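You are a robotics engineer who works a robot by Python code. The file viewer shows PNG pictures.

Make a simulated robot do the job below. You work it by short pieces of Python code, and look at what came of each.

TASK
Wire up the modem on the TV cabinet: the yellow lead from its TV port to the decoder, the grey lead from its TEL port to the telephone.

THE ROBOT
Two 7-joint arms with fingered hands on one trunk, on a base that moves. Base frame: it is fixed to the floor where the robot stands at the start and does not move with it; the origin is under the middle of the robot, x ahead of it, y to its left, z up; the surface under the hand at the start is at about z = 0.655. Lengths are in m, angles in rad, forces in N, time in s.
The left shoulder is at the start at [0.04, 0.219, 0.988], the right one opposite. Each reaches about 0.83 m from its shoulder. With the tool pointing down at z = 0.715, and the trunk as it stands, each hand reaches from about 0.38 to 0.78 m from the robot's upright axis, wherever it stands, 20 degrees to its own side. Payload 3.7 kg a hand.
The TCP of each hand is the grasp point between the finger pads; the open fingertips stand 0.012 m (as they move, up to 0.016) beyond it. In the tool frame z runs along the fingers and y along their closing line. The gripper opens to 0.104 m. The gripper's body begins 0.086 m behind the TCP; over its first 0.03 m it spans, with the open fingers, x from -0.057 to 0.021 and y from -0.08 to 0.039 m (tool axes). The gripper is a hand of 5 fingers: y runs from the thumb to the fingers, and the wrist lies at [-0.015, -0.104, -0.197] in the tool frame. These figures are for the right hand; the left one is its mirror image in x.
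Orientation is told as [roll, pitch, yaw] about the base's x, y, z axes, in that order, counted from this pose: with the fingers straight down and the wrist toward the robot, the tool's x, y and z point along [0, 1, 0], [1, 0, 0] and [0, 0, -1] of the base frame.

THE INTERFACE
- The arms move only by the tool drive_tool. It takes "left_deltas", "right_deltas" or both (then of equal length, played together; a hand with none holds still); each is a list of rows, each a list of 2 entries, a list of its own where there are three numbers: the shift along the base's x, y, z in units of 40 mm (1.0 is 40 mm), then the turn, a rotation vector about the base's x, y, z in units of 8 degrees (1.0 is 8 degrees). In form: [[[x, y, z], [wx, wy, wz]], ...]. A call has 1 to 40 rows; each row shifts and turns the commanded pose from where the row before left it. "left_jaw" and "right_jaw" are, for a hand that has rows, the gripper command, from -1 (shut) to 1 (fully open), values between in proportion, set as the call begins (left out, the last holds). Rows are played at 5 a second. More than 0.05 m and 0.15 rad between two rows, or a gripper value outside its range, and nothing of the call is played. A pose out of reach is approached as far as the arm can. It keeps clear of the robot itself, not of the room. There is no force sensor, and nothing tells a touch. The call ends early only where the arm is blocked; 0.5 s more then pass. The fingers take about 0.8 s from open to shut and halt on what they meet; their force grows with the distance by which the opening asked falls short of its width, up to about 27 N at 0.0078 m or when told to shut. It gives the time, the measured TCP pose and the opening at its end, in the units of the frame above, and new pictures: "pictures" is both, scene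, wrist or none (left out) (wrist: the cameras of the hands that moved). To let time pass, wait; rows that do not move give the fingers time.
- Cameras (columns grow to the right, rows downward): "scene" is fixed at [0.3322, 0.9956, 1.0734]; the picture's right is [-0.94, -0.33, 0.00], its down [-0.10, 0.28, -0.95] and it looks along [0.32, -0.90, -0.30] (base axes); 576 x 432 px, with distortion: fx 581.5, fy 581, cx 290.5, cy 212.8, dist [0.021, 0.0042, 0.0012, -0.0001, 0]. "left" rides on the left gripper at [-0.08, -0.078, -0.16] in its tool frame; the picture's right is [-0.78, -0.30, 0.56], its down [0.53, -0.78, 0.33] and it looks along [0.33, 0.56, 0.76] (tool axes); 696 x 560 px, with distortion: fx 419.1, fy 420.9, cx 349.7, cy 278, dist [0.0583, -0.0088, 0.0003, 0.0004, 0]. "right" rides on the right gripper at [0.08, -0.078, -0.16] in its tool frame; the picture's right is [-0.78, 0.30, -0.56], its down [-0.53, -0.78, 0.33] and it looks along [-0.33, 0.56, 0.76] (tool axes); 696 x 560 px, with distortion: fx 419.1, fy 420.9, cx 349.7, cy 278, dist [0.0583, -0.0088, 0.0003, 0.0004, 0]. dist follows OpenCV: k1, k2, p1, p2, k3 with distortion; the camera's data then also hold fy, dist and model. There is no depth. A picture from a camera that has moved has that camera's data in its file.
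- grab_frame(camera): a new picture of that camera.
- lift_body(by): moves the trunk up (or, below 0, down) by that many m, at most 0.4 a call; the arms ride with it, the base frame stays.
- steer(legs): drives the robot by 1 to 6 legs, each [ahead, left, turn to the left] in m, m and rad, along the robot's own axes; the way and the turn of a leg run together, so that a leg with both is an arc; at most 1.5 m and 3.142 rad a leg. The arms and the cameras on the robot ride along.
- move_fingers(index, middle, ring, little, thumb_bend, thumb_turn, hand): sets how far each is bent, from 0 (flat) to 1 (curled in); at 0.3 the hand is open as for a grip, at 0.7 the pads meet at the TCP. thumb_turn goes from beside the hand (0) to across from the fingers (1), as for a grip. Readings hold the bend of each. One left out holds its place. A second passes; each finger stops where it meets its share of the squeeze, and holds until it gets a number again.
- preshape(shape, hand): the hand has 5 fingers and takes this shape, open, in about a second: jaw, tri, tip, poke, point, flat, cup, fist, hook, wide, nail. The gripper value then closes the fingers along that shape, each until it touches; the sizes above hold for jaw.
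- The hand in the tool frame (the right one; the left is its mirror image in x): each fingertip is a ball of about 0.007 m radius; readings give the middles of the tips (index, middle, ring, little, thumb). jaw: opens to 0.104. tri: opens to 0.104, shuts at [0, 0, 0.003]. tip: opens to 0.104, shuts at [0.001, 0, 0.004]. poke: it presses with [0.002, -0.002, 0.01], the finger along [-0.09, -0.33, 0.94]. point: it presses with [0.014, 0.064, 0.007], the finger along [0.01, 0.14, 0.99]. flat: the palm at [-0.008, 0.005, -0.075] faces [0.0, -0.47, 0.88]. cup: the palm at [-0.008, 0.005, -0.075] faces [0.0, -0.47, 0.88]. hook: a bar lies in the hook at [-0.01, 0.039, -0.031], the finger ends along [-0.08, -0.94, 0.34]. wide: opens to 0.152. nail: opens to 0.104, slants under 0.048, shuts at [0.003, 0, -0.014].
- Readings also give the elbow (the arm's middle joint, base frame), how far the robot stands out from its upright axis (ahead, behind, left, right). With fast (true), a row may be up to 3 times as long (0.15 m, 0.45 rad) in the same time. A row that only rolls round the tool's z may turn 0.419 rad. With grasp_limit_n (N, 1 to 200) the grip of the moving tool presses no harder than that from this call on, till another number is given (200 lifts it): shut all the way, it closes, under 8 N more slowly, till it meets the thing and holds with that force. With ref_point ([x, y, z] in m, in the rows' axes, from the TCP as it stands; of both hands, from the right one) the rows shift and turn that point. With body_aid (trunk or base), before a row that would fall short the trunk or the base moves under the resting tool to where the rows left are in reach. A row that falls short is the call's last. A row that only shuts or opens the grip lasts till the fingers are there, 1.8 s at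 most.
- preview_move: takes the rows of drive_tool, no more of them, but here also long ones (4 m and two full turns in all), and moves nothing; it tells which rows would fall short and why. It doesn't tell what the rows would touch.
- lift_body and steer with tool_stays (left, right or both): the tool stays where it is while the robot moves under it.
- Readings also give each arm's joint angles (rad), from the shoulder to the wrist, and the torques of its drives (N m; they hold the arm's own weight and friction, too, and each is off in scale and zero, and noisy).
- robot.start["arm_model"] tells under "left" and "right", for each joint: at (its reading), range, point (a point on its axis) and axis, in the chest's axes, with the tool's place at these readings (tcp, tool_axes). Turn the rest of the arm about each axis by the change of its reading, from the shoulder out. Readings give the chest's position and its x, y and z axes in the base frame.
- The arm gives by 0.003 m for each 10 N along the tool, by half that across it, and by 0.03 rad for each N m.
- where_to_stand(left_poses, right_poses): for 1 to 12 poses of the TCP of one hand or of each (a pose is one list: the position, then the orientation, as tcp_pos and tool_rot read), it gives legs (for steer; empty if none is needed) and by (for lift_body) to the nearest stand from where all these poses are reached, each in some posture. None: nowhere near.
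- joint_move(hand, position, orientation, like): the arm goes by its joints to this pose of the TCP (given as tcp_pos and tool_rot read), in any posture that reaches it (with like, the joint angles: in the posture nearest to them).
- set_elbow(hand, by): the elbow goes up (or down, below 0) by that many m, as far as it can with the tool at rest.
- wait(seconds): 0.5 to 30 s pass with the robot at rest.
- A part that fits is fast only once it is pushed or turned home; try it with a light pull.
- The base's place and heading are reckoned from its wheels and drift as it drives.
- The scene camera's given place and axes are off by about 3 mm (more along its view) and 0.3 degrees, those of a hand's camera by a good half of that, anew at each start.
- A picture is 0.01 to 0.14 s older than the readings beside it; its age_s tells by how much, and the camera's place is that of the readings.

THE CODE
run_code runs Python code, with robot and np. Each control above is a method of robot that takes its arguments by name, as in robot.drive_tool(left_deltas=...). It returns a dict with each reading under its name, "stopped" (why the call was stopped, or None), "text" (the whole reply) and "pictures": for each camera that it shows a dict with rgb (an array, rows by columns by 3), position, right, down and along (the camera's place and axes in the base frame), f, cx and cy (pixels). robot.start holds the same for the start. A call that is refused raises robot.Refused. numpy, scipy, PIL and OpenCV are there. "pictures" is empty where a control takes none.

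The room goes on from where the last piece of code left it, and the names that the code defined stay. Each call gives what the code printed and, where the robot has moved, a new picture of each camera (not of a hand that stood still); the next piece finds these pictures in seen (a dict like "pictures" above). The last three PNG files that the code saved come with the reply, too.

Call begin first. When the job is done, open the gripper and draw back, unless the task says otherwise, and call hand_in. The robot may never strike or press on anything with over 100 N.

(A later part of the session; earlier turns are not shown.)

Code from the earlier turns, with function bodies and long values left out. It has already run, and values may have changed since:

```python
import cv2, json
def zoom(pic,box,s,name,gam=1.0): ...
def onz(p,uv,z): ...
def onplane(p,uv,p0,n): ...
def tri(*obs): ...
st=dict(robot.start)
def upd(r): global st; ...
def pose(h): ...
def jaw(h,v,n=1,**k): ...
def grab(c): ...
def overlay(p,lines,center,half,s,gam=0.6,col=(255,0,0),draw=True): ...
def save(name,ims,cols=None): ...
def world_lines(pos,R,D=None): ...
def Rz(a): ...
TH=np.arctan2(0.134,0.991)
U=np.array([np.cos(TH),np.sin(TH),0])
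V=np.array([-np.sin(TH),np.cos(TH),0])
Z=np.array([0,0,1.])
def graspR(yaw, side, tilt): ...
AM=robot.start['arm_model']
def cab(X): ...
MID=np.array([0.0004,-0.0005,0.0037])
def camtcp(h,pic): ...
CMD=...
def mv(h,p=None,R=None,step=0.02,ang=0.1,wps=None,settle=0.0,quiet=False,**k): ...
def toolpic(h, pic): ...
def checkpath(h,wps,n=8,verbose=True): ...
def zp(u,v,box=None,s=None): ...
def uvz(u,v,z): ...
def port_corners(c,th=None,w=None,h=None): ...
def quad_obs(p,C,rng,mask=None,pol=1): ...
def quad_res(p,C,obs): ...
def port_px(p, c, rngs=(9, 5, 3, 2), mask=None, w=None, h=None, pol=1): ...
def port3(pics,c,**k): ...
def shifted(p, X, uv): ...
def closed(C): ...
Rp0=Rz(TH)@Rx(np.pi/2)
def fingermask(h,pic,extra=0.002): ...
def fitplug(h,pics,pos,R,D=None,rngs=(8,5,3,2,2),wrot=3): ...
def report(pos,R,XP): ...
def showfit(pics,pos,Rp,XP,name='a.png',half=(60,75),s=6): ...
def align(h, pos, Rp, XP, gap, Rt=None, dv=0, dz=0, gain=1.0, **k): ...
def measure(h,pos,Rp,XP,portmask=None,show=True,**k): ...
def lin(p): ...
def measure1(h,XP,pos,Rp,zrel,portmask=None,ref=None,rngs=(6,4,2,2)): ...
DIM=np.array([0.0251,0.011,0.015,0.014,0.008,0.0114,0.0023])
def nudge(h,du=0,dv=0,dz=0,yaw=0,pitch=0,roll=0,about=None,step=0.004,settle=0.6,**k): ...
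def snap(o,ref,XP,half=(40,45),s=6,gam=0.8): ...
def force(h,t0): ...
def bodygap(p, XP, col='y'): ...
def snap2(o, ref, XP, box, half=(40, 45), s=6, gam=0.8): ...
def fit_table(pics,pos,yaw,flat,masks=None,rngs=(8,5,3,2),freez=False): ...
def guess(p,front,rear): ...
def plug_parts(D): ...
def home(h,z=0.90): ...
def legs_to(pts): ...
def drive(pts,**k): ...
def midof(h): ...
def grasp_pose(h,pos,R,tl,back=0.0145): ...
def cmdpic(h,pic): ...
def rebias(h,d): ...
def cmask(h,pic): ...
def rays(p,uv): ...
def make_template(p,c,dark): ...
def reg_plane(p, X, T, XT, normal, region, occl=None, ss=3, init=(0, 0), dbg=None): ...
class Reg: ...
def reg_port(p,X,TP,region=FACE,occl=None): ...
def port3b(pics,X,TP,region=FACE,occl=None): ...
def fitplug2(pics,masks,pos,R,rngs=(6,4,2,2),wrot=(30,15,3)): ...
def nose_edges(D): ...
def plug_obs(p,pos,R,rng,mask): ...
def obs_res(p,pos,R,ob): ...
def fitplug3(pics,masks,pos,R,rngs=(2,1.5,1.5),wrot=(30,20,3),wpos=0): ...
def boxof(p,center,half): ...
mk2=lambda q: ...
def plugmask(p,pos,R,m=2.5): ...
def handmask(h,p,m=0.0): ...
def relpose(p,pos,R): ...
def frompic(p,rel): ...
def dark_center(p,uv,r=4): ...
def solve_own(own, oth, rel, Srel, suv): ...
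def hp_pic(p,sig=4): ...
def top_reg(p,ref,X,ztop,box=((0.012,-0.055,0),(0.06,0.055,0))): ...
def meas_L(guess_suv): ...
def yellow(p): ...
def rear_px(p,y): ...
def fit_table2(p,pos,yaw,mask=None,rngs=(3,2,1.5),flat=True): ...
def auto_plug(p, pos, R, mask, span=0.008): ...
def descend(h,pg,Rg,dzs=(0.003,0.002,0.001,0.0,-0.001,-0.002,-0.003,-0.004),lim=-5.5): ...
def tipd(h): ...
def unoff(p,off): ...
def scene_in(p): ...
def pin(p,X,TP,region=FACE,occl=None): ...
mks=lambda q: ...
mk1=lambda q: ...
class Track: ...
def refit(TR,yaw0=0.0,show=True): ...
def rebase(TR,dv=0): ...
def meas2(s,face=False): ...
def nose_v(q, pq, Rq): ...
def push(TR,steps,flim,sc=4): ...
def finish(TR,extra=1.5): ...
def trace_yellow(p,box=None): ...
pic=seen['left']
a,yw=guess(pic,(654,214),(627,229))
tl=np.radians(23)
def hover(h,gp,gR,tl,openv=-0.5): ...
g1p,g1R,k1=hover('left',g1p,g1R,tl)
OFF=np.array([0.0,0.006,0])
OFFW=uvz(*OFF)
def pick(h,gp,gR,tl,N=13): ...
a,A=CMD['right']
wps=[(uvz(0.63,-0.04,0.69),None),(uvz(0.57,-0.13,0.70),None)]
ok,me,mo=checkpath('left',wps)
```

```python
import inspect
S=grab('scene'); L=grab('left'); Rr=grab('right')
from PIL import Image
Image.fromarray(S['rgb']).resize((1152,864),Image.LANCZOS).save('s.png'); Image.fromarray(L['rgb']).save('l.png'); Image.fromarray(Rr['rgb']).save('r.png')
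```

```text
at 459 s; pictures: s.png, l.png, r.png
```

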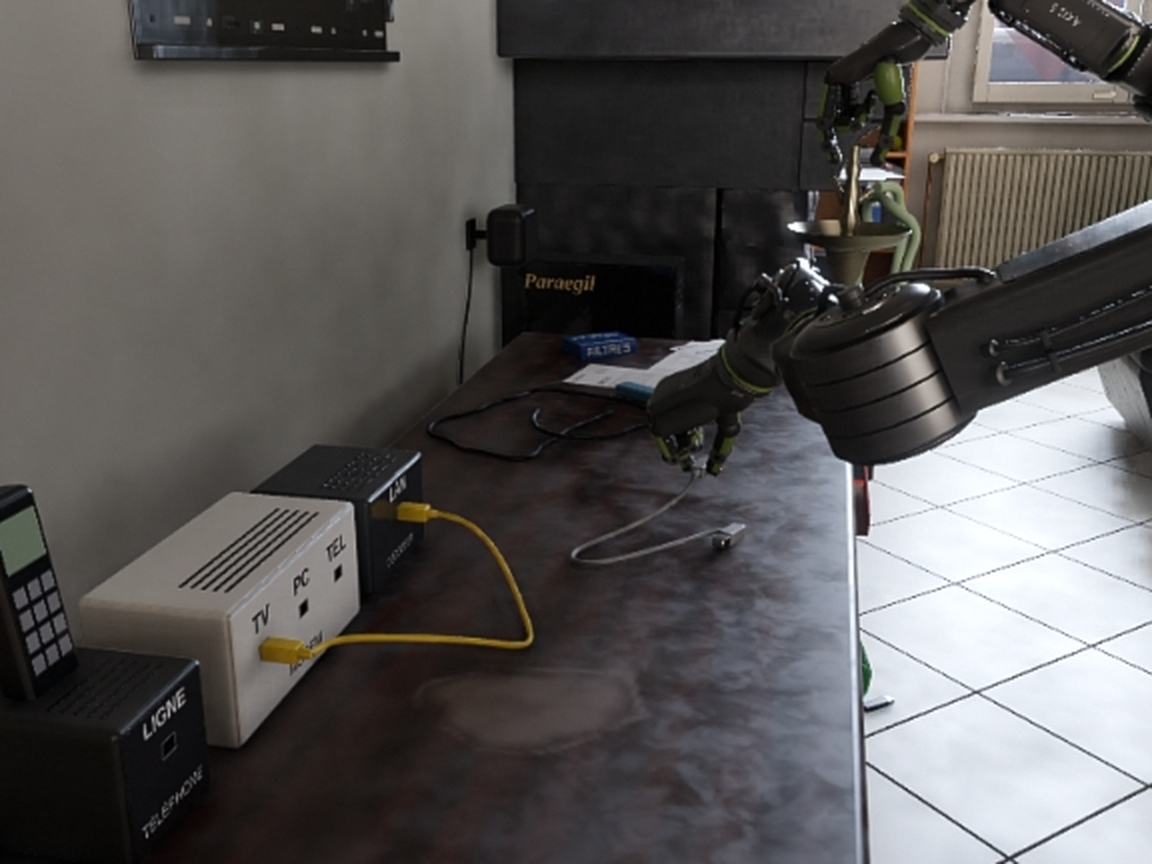

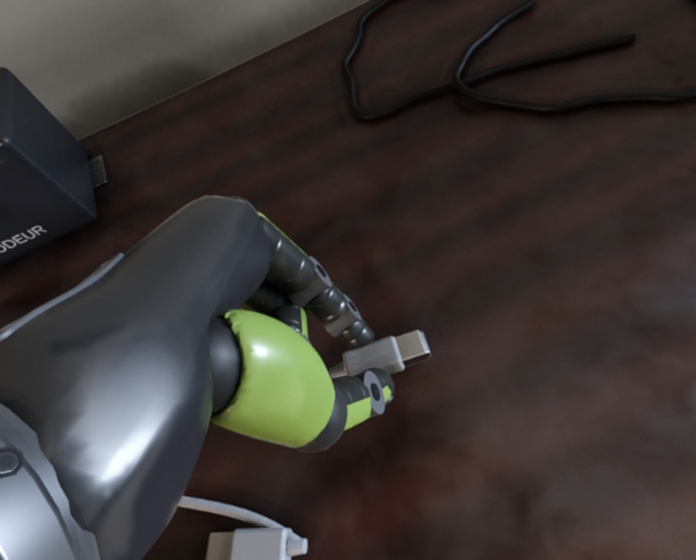

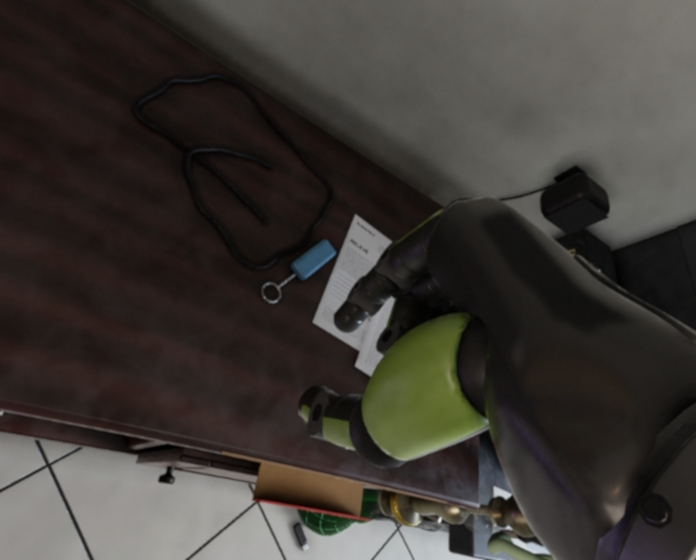

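```python
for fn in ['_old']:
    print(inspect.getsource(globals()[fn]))
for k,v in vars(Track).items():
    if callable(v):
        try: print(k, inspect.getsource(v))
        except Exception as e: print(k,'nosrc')
zoom(S,(270,220,400,300),8,'a.png',0.6)
print(cab(pose('left')[0]), np.round(st['left_joint angles'],2), tipd('left'))
```

```text
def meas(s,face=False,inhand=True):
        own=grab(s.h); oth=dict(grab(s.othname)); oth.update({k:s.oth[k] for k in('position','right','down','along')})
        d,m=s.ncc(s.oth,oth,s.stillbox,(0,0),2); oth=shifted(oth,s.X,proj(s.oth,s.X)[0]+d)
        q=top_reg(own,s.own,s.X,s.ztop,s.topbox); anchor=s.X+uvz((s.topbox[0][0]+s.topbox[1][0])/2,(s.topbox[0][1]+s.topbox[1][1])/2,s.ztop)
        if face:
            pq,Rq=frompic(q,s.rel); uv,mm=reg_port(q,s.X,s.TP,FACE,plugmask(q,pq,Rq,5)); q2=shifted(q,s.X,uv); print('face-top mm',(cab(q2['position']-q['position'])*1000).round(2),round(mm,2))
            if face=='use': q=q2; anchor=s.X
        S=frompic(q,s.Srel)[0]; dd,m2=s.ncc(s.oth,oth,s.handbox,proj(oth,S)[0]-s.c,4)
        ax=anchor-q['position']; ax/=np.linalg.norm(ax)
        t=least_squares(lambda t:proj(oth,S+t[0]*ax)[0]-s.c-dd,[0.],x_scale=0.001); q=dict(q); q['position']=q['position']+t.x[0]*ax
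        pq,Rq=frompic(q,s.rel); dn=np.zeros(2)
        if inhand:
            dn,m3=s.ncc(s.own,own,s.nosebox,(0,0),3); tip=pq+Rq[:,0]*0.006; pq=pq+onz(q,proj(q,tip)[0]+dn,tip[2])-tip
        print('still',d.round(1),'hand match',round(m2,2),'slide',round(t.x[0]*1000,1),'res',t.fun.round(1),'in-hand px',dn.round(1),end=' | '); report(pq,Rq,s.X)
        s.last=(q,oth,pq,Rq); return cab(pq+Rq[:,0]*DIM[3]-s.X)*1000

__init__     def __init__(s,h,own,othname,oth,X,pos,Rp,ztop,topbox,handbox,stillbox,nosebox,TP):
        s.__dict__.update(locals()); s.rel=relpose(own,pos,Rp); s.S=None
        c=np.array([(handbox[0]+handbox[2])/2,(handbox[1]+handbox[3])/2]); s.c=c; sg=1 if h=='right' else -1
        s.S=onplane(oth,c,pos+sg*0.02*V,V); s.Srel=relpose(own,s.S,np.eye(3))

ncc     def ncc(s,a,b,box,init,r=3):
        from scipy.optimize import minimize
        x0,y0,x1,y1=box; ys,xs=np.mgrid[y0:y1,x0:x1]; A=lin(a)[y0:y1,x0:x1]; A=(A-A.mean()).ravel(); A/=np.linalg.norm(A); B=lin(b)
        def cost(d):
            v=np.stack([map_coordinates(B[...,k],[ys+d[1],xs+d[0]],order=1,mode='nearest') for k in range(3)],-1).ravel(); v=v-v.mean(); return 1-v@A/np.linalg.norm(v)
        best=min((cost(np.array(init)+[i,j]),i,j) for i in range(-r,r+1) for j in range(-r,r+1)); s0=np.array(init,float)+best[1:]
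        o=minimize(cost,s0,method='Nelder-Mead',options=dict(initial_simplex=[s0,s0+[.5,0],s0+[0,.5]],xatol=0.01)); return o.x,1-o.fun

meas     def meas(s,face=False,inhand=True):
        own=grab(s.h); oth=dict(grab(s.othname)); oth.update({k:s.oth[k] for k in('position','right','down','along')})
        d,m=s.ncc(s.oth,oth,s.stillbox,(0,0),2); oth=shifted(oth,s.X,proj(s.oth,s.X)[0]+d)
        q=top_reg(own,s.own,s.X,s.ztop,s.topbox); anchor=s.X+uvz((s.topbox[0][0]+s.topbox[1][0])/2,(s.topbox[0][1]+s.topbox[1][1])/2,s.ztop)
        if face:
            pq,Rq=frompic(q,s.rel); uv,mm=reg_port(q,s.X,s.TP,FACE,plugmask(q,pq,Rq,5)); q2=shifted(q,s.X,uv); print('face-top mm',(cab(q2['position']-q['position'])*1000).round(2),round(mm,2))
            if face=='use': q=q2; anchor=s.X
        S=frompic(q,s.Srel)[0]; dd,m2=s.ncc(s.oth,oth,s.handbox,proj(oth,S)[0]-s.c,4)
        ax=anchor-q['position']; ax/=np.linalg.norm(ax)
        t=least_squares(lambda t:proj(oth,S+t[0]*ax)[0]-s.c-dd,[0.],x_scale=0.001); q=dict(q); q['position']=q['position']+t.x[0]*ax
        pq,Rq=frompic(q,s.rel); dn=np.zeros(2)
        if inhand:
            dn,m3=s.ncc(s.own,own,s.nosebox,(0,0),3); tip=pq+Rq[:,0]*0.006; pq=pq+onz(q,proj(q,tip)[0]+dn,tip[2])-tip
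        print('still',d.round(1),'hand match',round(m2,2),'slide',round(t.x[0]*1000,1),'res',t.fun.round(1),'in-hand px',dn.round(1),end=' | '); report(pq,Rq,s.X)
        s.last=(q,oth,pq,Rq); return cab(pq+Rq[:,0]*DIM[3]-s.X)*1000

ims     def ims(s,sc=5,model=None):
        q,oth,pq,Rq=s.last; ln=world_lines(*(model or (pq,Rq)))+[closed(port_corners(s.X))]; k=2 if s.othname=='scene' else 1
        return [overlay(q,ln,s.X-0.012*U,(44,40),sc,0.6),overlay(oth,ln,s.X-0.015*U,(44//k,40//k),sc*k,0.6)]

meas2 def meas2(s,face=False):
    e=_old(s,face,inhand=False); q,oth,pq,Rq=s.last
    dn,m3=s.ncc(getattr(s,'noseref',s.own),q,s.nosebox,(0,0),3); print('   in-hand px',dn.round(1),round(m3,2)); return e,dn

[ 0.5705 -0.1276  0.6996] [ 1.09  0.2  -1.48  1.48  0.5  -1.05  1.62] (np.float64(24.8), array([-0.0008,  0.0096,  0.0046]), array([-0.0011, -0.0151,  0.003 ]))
at 459 s; pictures: a.png
```

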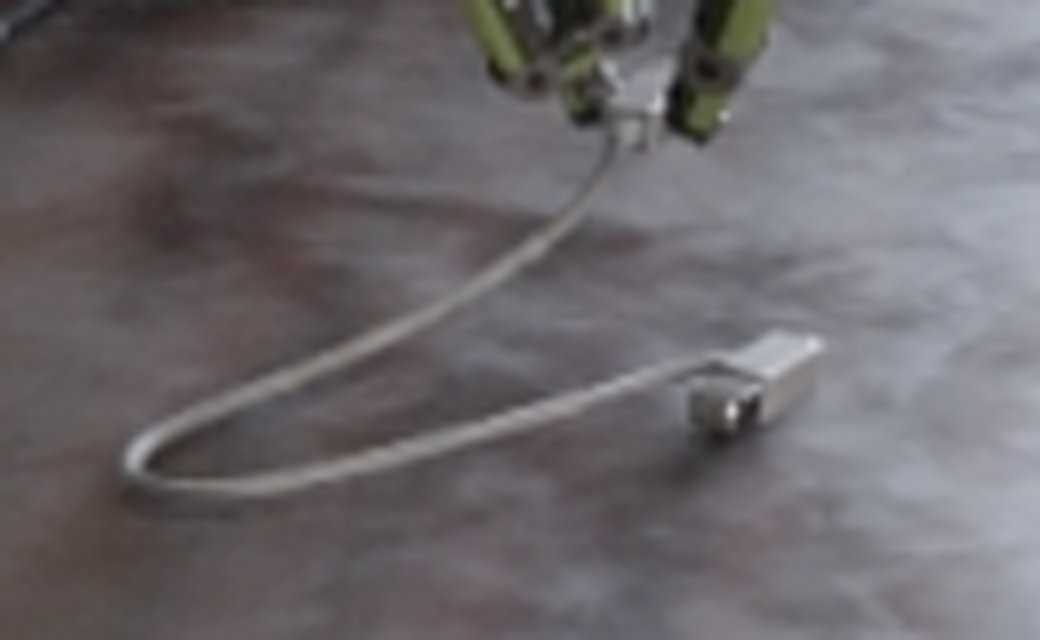

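```python
h='left'
w1=(uvz(0.575,-0.11,0.78),graspR(TH+np.radians(-80),-1,tl))
w2=(uvz(0.61,-0.02,0.81),graspR(TH+np.radians(-40),-1,tl))
ok,me,mo=checkpath(h,[w1,w2])
def sc(name='a.png',box=(0,180,576,432),s=2,g=0.7):
    S=grab('scene'); zoom(S,box,s,name,g); return S
if ok and mo>0.03:
    mv(h,wps=[w1,w2],step=0.012,ang=0.06,settle=0.8); print(tipd(h)); S=sc()
```

```text
path env 0.041 other 0.217 ik 0.0000 [ 1.19  0.14 -1.28  1.56  0.42 -1.94  2.27] every row is in reach
left at [ 0.6114 -0.0182  0.8091] lag mm(u,v,z) [ 1.4  1.8 -0.9] rot [ 0.1 -0.1 -0. ] q [ 1.21  0.16 -1.31  1.57  0.45 -1.94  2.3 ] w 0.0056
(np.float64(25.7), array([-0.0025,  0.0098,  0.0038]), array([-0.0014, -0.0159,  0.004 ]))
at 464 s; pictures: scene, left, a.png
```

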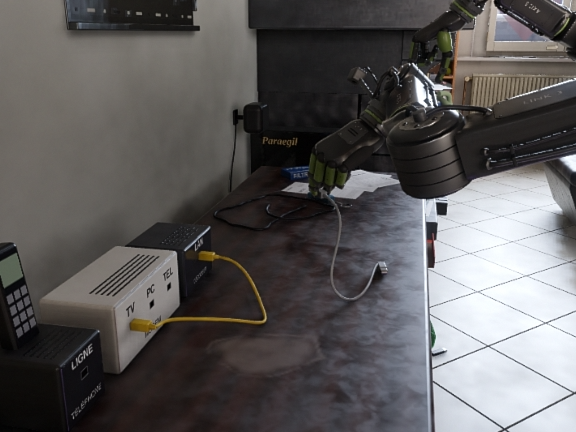

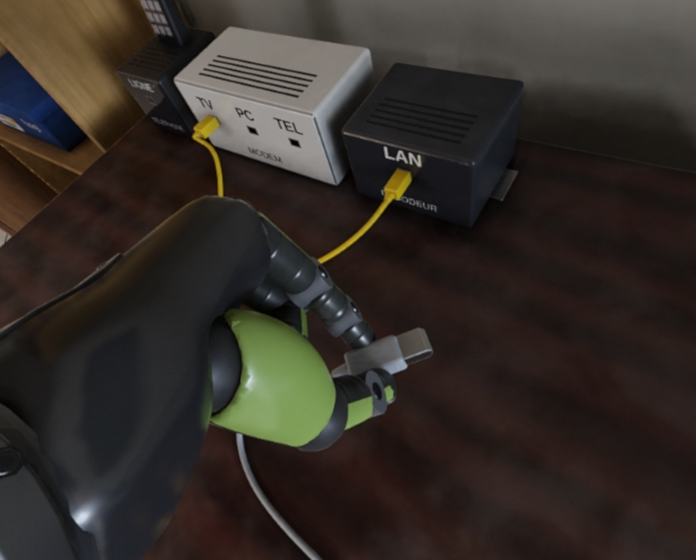

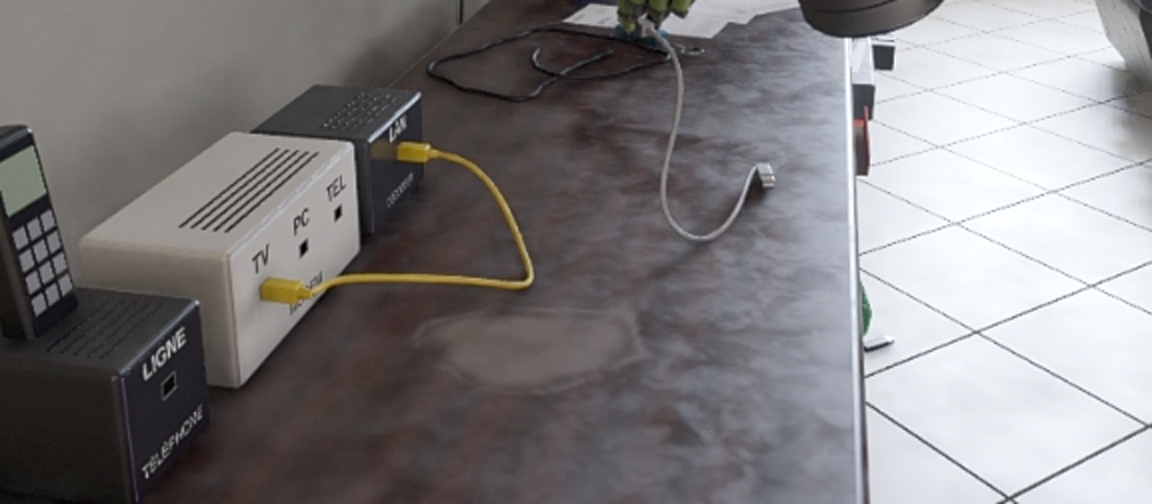

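```python
print(AM['left']['range'])
drive([(0.06,0.19,None)]); print(tipd(h), cab(pose(h)[0])); S1=grab('scene')
drive([(0.06,0.30,None)]); print(tipd(h), cab(pose(h)[0])); S2=grab('scene')
zoom(S1,(0,150,576,432),2,'a.png',0.7); zoom(S2,(0,150,576,432),2,'b.png',0.7)
```

```text
[[-1.15192, 2.96706], [-0.40143, 2.56563], [-2.56563, 2.56563], [0.03491, 2.51327], [-2.86234, 2.86234], [-2.00713, 2.00713], [-3.00197, 3.00197]]
base [0.0596 0.1957 0.    ] -10.221669693575274 [0.0346, 0.2004, 1.0412]
(np.float64(24.4), array([-0.0025,  0.0098,  0.0038]), array([-0.0023, -0.0146,  0.0045])) [0.611  0.1161 0.8092]
base [0.0585 0.3076 0.    ] -10.164373914062192 [0.0191, 0.312, 1.0423]
(np.float64(23.8), array([-0.0013,  0.0082,  0.0035]), array([-0.0011, -0.0156,  0.0048])) [0.61   0.2274 0.8082]
at 469 s; pictures: scene, right, left, a.png, b.png
```

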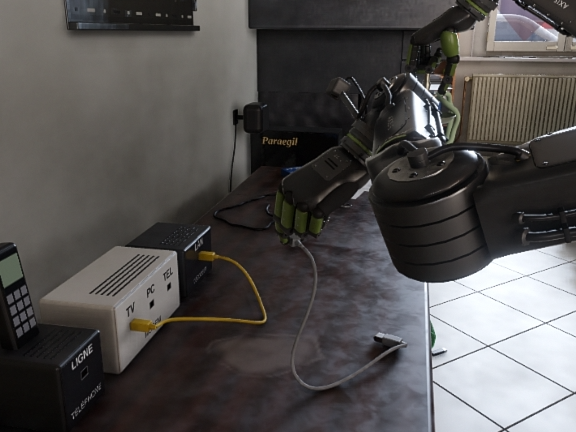

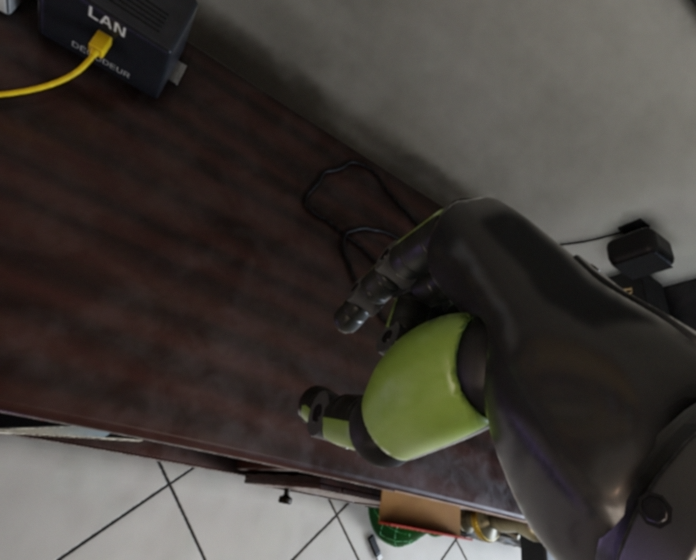

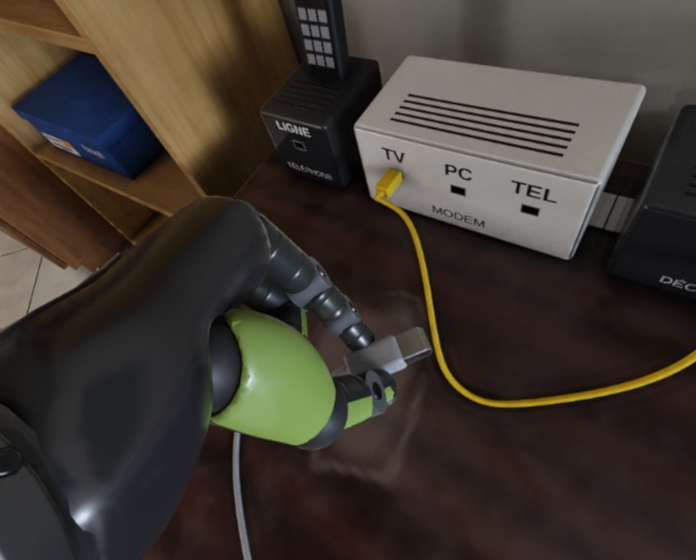

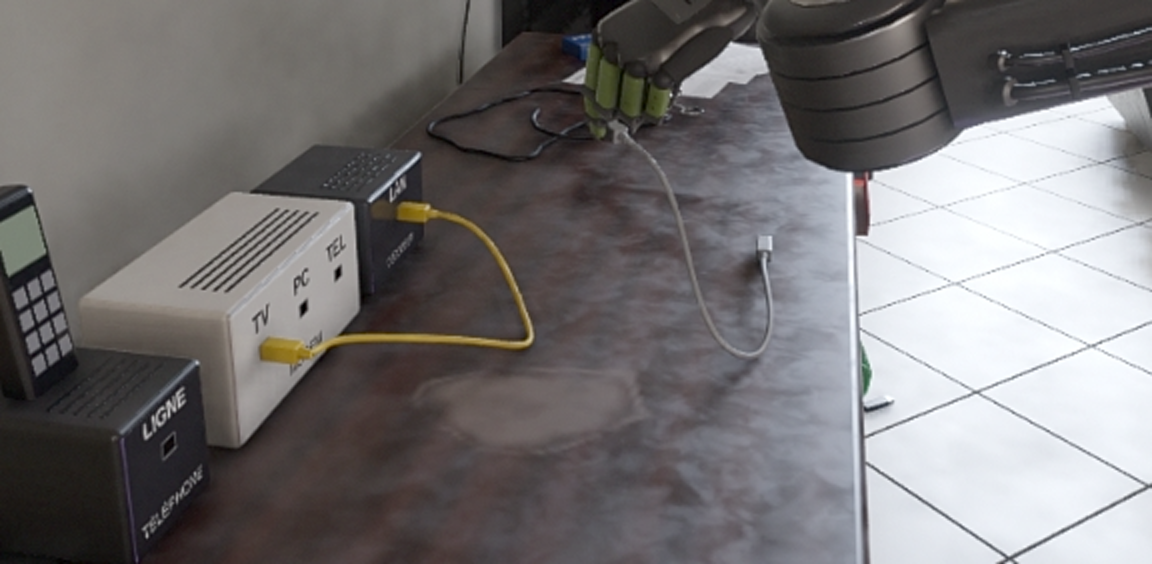

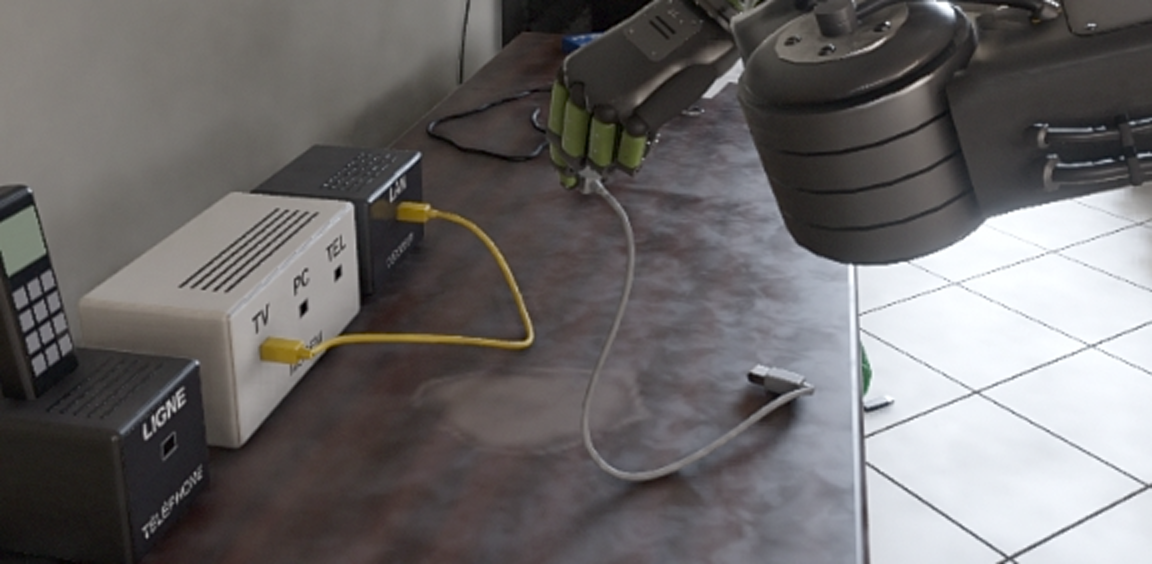

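```python
drive([(0.11,0.30,None)]); print(tipd(h), cab(pose(h)[0]))
XL0=uvz(0.803,0.434,0.7055)+OFFW
RI=graspR(TH,-1,tl); PI=XL0-0.015*U+0.003*Z-RI@midof(h)
wA=(PI-0.10*U-0.10*V+0.08*Z,graspR(TH+np.radians(-10),-1,tl)); wB=(PI-0.07*U+0.02*Z,RI); wC=(PI-0.05*U,RI)
checkpath(h,[wA]);checkpath(h,[wA,wB,wC]); checkpath(h,[wA,wB,wC,(PI,RI)])
S=sc(box=(0,150,576,432))
```

```text
base [0.1122 0.3071 0.    ] -9.8205992369837 [0.071, 0.3177, 1.0417]
(np.float64(23.8), array([-0.0013,  0.0082,  0.0035]), array([-0.0011, -0.0156,  0.0048])) [0.6635 0.2252 0.8089]
path env 0.107 other 0.242 ik 0.0000 [ 1.39  0.3  -1.56  1.5   0.81 -1.99  2.79] every row is in reach
path env 0.043 other 0.242 ik 0.0000 [ 1.28  0.42 -1.6   1.28  0.74 -1.77  2.77] every row is in reach
path env 0.003 other 0.242 ik 0.0000 [ 1.3   0.31 -1.6   0.97  0.74 -1.64  2.63] every row is in reach
at 471 s; pictures: scene, right, left, a.png
```

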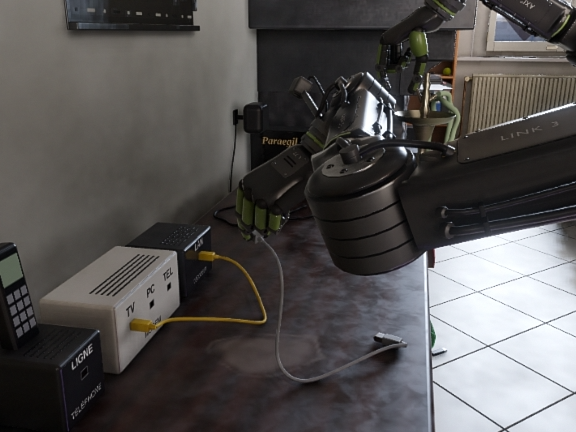

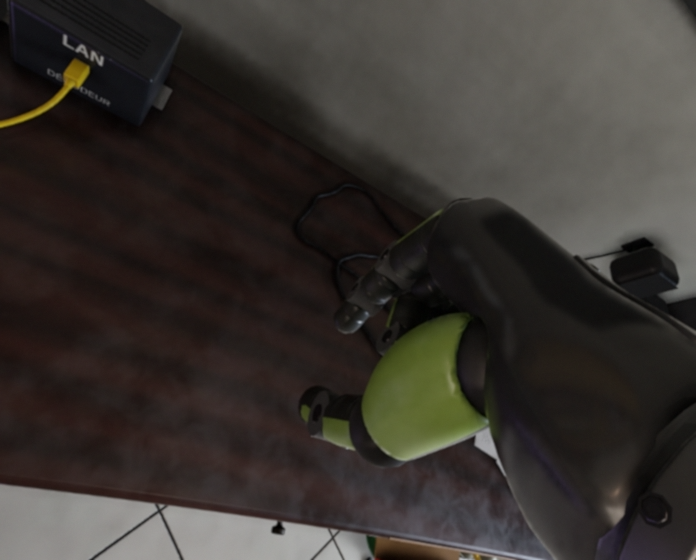

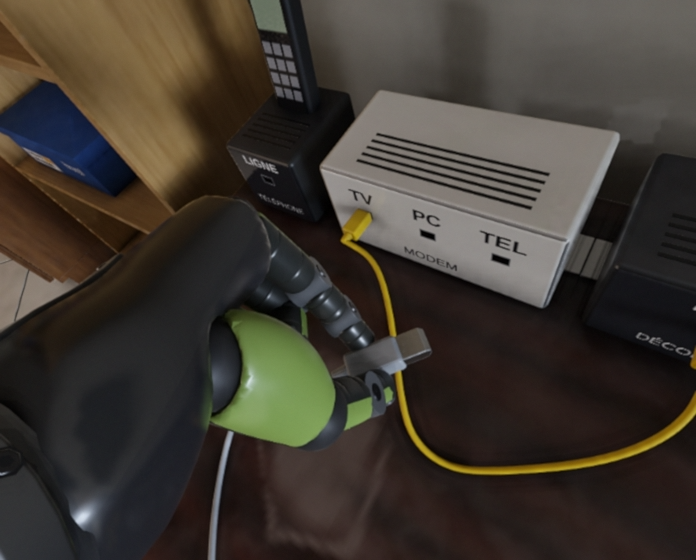

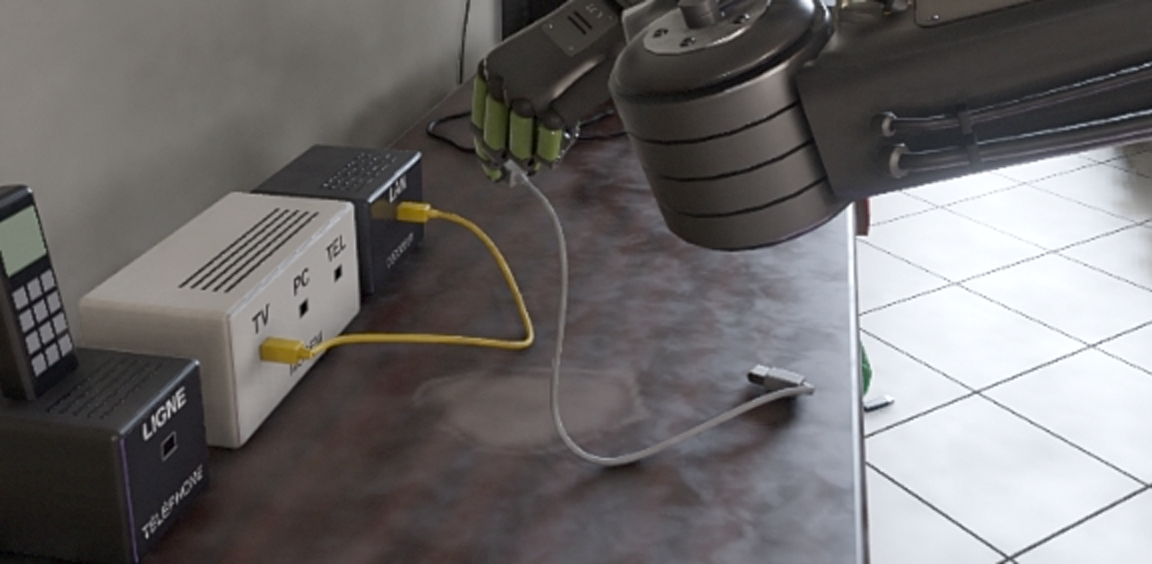

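```python
wA=(PI-0.09*U-0.10*V+0.06*Z,graspR(TH+np.radians(-12),-1,tl))
ok,me,mo=checkpath(h,[wA,wB])
if ok:
    mv(h,wps=[wA],step=0.012,ang=0.06,settle=0.5); S1=grab('scene'); K1=grab(h)
    mv(h,wps=[wB],step=0.012,ang=0.06,settle=0.8); print(tipd(h)); S2=grab('scene'); K2=grab(h)
    zoom(S1,(0,150,576,432),2,'a.png',0.7); zoom(S2,(0,150,576,432),2,'b.png',0.7)
```

```text
path env 0.063 other 0.245 ik 0.0000 [ 1.19  0.46 -1.41  1.41  0.61 -1.92  2.73] every row is in reach
left at [0.695  0.3406 0.7713] lag mm(u,v,z) [-1.2  0.1 -0.4] rot [0.2 0.  0.1] q [ 1.23  0.29 -1.39  1.46  0.58 -2.01  2.64] w 0.0066
left at [0.717  0.4417 0.7311] lag mm(u,v,z) [ 0.8  1.2 -0.6] rot [0.4 0.1 0. ] q [ 1.15  0.46 -1.36  1.42  0.57 -1.95  2.7 ] w 0.0063
(np.float64(23.0), array([-0.0015,  0.0078,  0.0038]), array([-0.0013, -0.0152,  0.0033]))
at 477 s; pictures: scene, left, a.png, b.png
```

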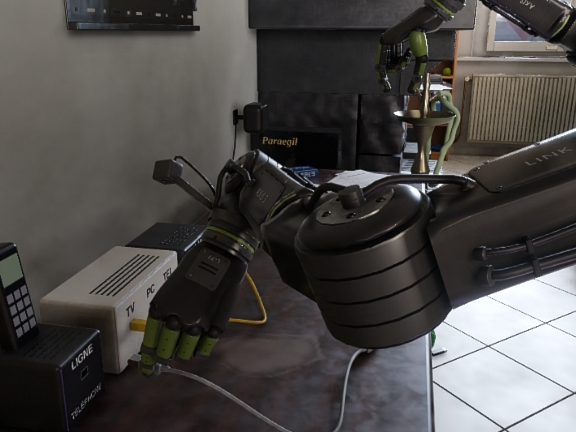

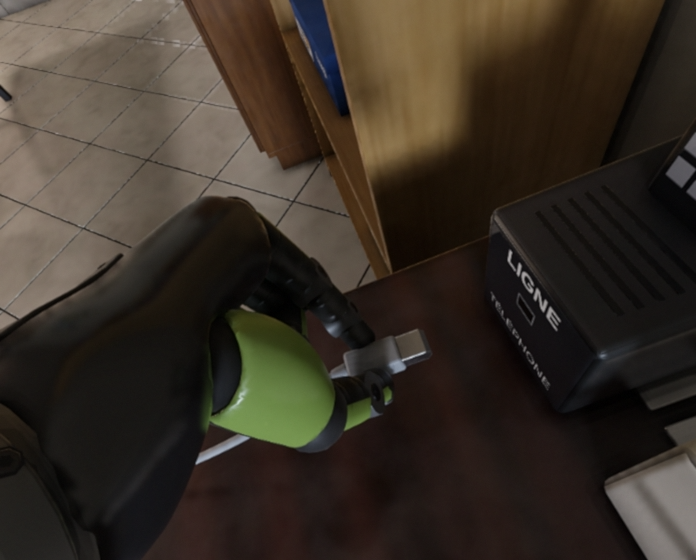

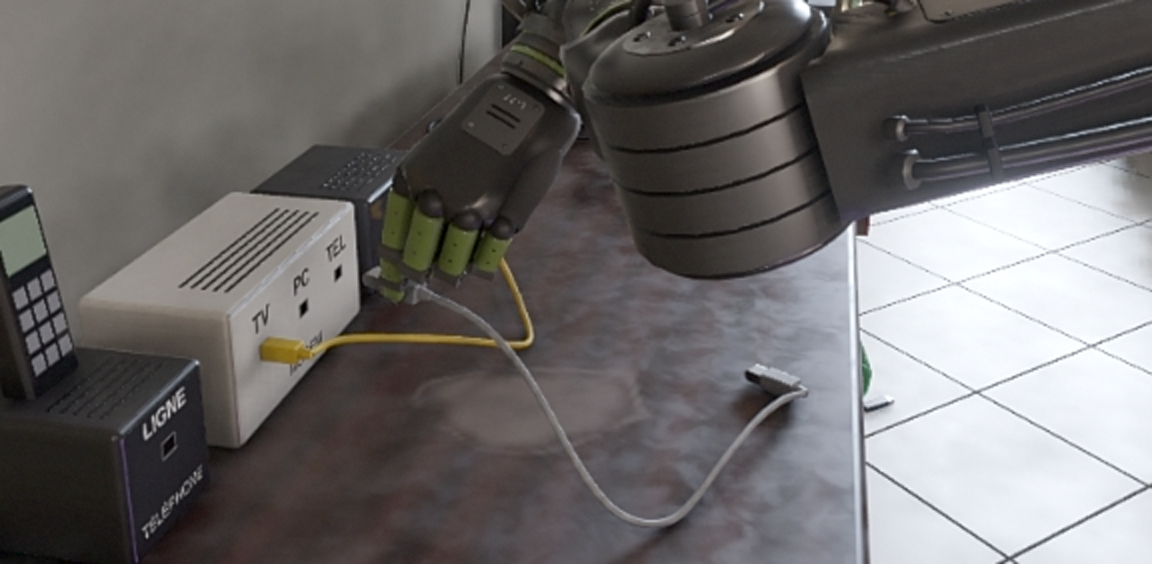

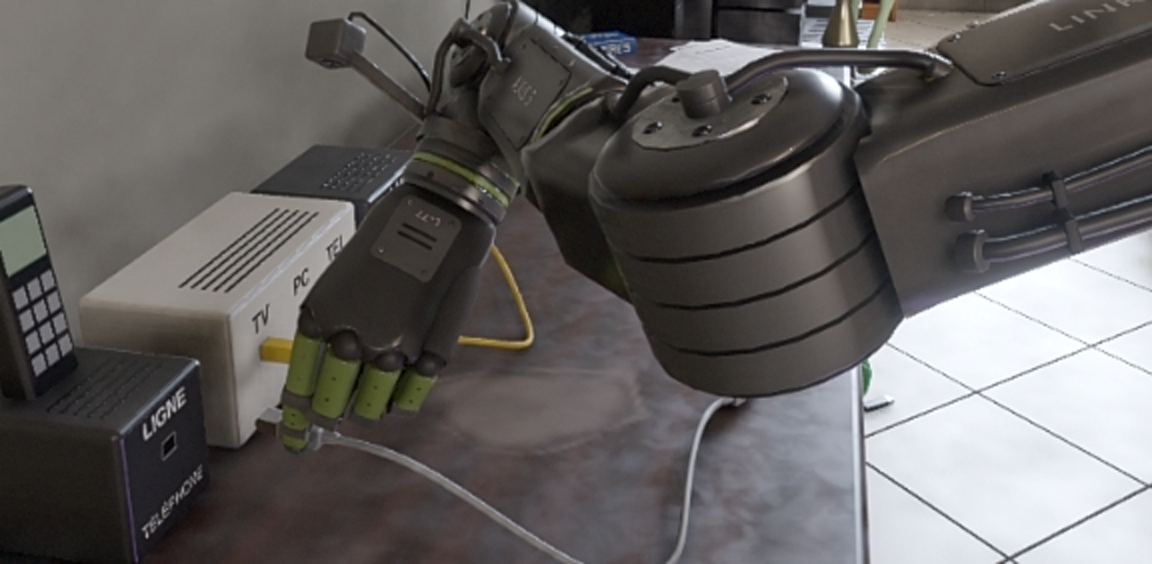

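```python
mv(h,wps=[wC],step=0.006,settle=0.8); print(tipd(h))
K=grab(h); S=scene_in(grab('scene'))
a=overlay(K,[closed(port_corners(XL0))],XL0-0.02*U,(70,50),7,0.5); bK=(overlay.box,overlay.s)
b=overlay(S,[closed(port_corners(XL0))],XL0-0.02*U,(42,30),12,0.5); bS=(overlay.box,overlay.s)
save('a.png',a); save('b.png',b); print(bK,bS)
```

```text
left at [0.7372 0.4403 0.7115] lag mm(u,v,z) [ 1.1 -0.2 -0.2] rot [ 0.1  0.  -0.1] q [ 1.14  0.42 -1.37  1.29  0.54 -1.86  2.66] w 0.0063
(np.float64(23.0), array([-0.0015,  0.0078,  0.0038]), array([-0.0013, -0.0152,  0.0033]))
((383, 276), 7) ((57, 349), 12)
at 479 s; pictures: scene, left, a.png, b.png
```

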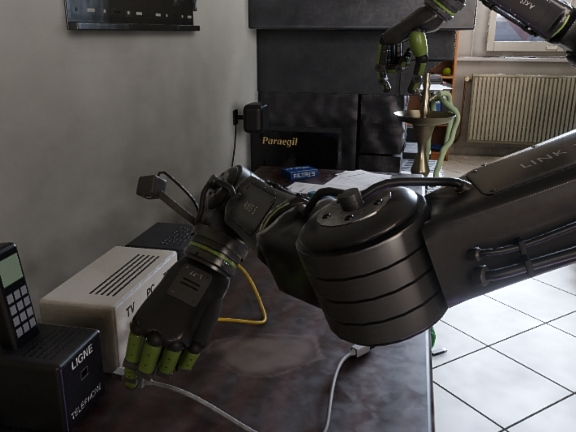

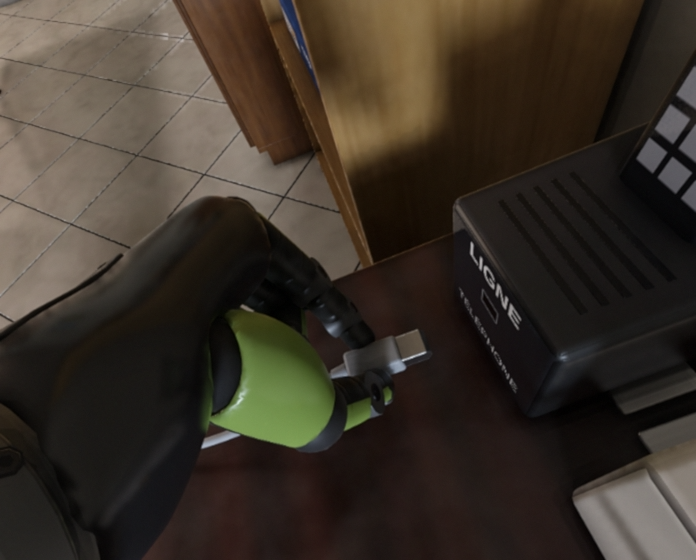

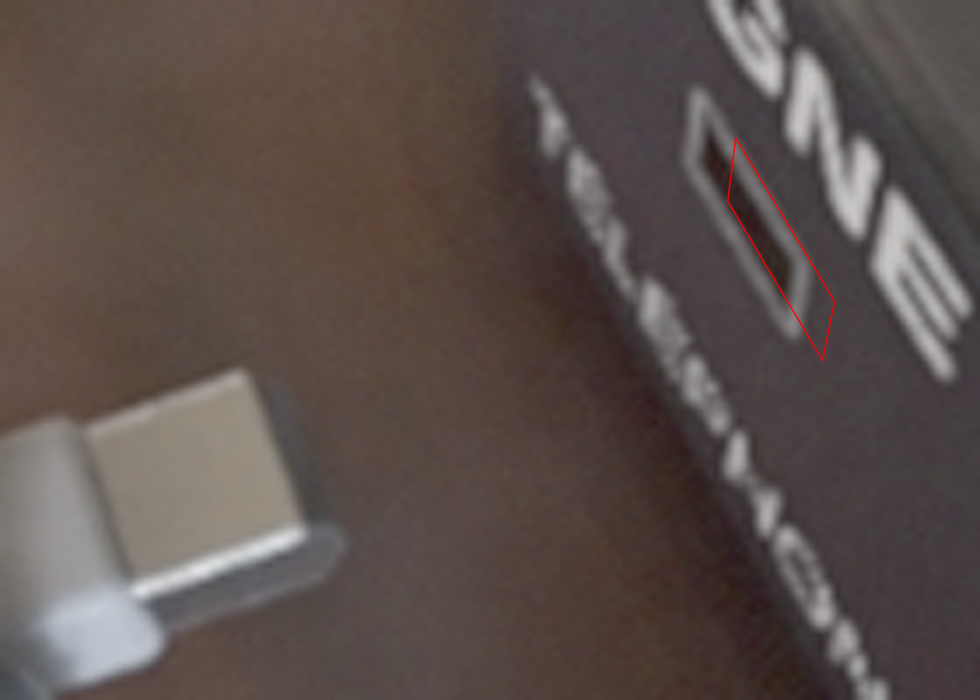

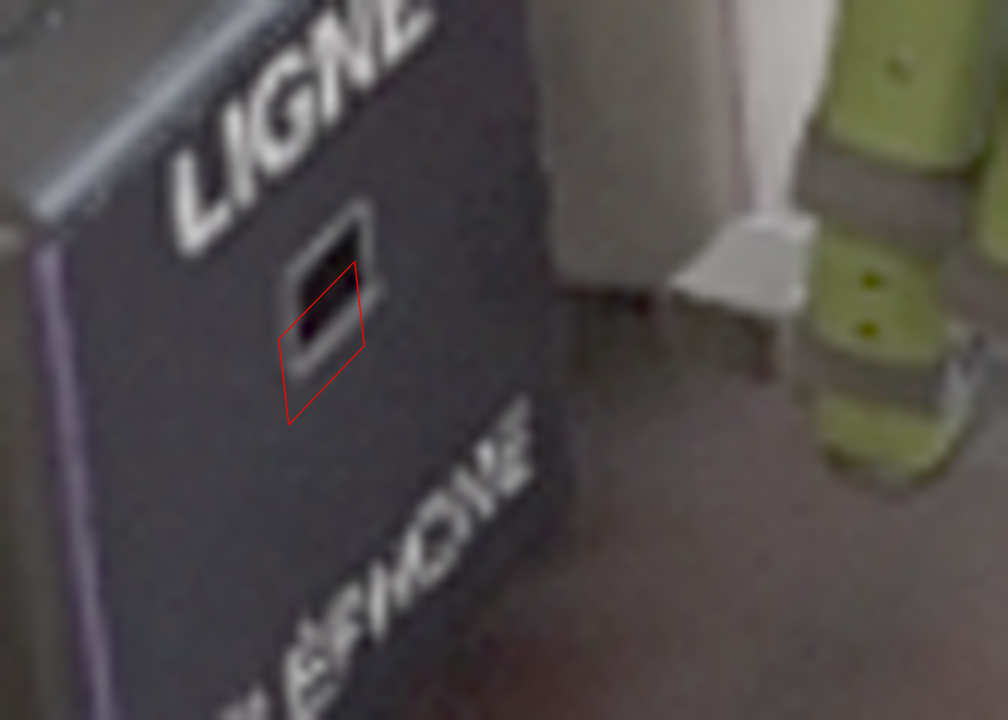

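```python
cK=onz(K,zp(748,214,*bK),0.7055); print(cab(cK))
def portfit(p,c):
    uv1,s1=port_px(p,c,rngs=(2,1.5,1.5),w=0.0155,h=0.0115,pol=-1); c1=onplane(p,uv1,c,U)
    uv2,s2=port_px(p,c1,rngs=(1.5,1.5),w=0.012,h=0.008,pol=1); print('rim',(s1*1000).round(1),'hole',(s2*1000).round(1),(uv1-uv2).round(2)); return (uv1+uv2)/2
uvK=portfit(K,cK); X=onz(K,uvK,0.7055); print('X',cab(X))
q1=K
q2=shifted(S,X,zp(328,288,*bS)); uvS=portfit(q2,X); q2=shifted(q2,X,uvS); print(cab(q2['position']-S['position'])*1000)
TG=(K,X)
# nose corners by hand: top face corners at the tip (far = +v side, near = -v side)
tipK=(zp(243,370,*bK)+zp(307,528,*bK))/2; rootK=(zp(82,425,*bK)+zp(137,588,*bK))/2
tipS=(zp(672,288,*bS)+zp(738,218,*bS))/2
T=tri([(q1,tipK),(q2,tipS)]) if False else None
print(DIM, Rp0)
```

```text
[0.8024 0.4431 0.7055]
rim [15.7 13.5] hole [12.4  6.4] [-0.16 -0.07]
X [0.8023 0.4432 0.7055]
rim [16.1 12.3] hole [10.5  7.2] [-0.12  0.27]
[ 0.1548  3.9855 -5.4487]
[0.0251 0.011  0.015  0.014  0.008  0.0114 0.0023] [[ 0.991 -0.     0.134]
 [ 0.134  0.    -0.991]
 [ 0.     1.     0.   ]]
at 479 s; pictures: none, as the robot has not moved
```

```python
T,res=tri((q1,tipK),(q2,tipS)); print(cab(T-X)*1000,res*1000)
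rt=onz(q1,rootK,T[2]); yw=np.arctan2(*(T-rt)[[1,0]]); print('len',np.linalg.norm(T-rt),'yaw',np.degrees(yw-TH))
R_=Rz(yw-TH)@Rp0; pos0=rt-0.004*Z
mkL=lambda q:(q[0]<394 and q[1]>362) or q[0]<374
mS=lambda q:q[0]>122.5
pos,Rp=fitplug3([q1,q2],[mkL,mS],pos0,R_,wrot=(40,15,3)); report(pos,Rp,X)
ln=world_lines(pos,Rp)+[closed(port_corners(X))]
a=overlay(q1,ln,pos+0.012*U,(80,50),7,0.5); b=overlay(q2,ln,X-0.025*U,(42,30),12,0.5)
save('a.png',a); save('b.png',b)
```

```text
[-35.4709  -5.4543   4.5216] [0.2355 0.2355]
len 0.01161815129676639 yaw -1.5278853414641311
n [75, 17] med 0.26
tip-port mm (u,v,z) [-33.28  -6.14   0.48] roll,pitch,yaw deg [-5.6 -2.4 -4. ]
at 479 s; pictures: a.png, b.png
```

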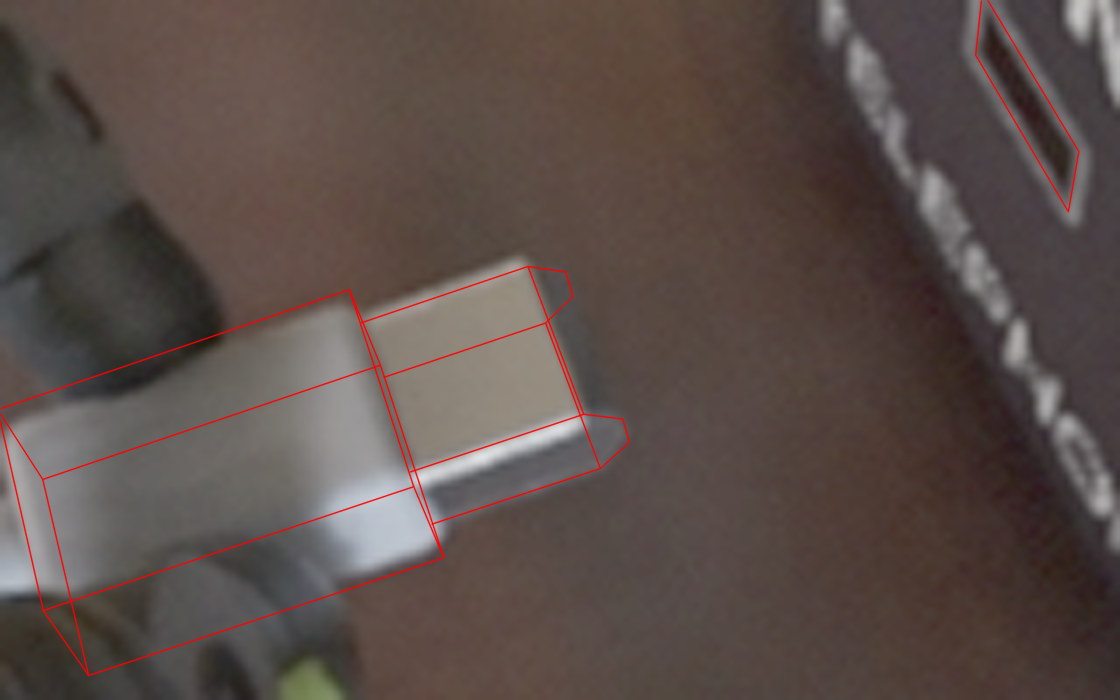

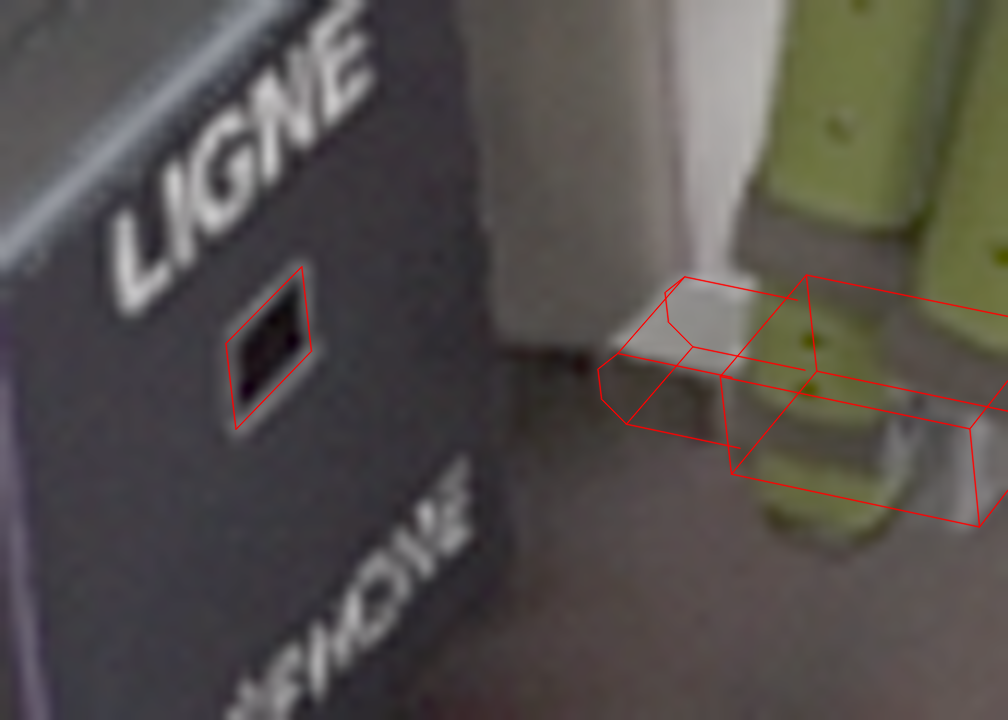

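```python
pos,Rp=fitplug3([q1,q2],[mkL,mS],pos,Rz(np.radians(-3))@Rp0,rngs=(1.5,1.5),wrot=(400,10,3)); report(pos,Rp,X)
print('nose edges',nose_v(q1,pos,Rp0))
ln=world_lines(pos,Rp)+[closed(port_corners(X))]
a=overlay(q1,ln,pos+0.006*U,(36,30),12,0.5); b=overlay(q2,ln,pos+0.006*U,(18,15),24,0.5)
save('a.png',[a,b])
# boxes for tracking
im=cv2.resize(q2['rgb'][300:432,20:230],None,fx=5,fy=5,interpolation=cv2.INTER_CUBIC).copy(); im=((im/255.)**0.6*255).astype(np.uint8)
handbox=(126,345,160,388); stillbox=(68,343,98,372)
for bx in(handbox,stillbox): cv2.rectangle(im,((bx[0]-20)*5,(bx[1]-300)*5),((bx[2]-20)*5,(bx[3]-300)*5),(255,0,0),1)
Image.fromarray(im).save('b.png')
zt=0.036; tb=((0.008,-0.042,0),(0.05,0.042,0))
P=[X+uvz(a_,b_,zt) for a_,b_ in((tb[0][0],tb[0][1]),(tb[1][0],tb[0][1]),(tb[1][0],tb[1][1]),(tb[0][0],tb[1][1]))]
save('c.png',overlay(q1,[closed(np.array(P))],X+0.02*U,(150,140),3,0.5))
```

```text
n [65, 16] med 0.2
tip-port mm (u,v,z) [-33.24  -6.45  -0.08] roll,pitch,yaw deg [ 0.1 -2.8 -5.3]
nose edges (np.float64(-6.300000000000016), np.float64(6.399999999999907))
at 479 s; pictures: a.png, b.png, c.png
```

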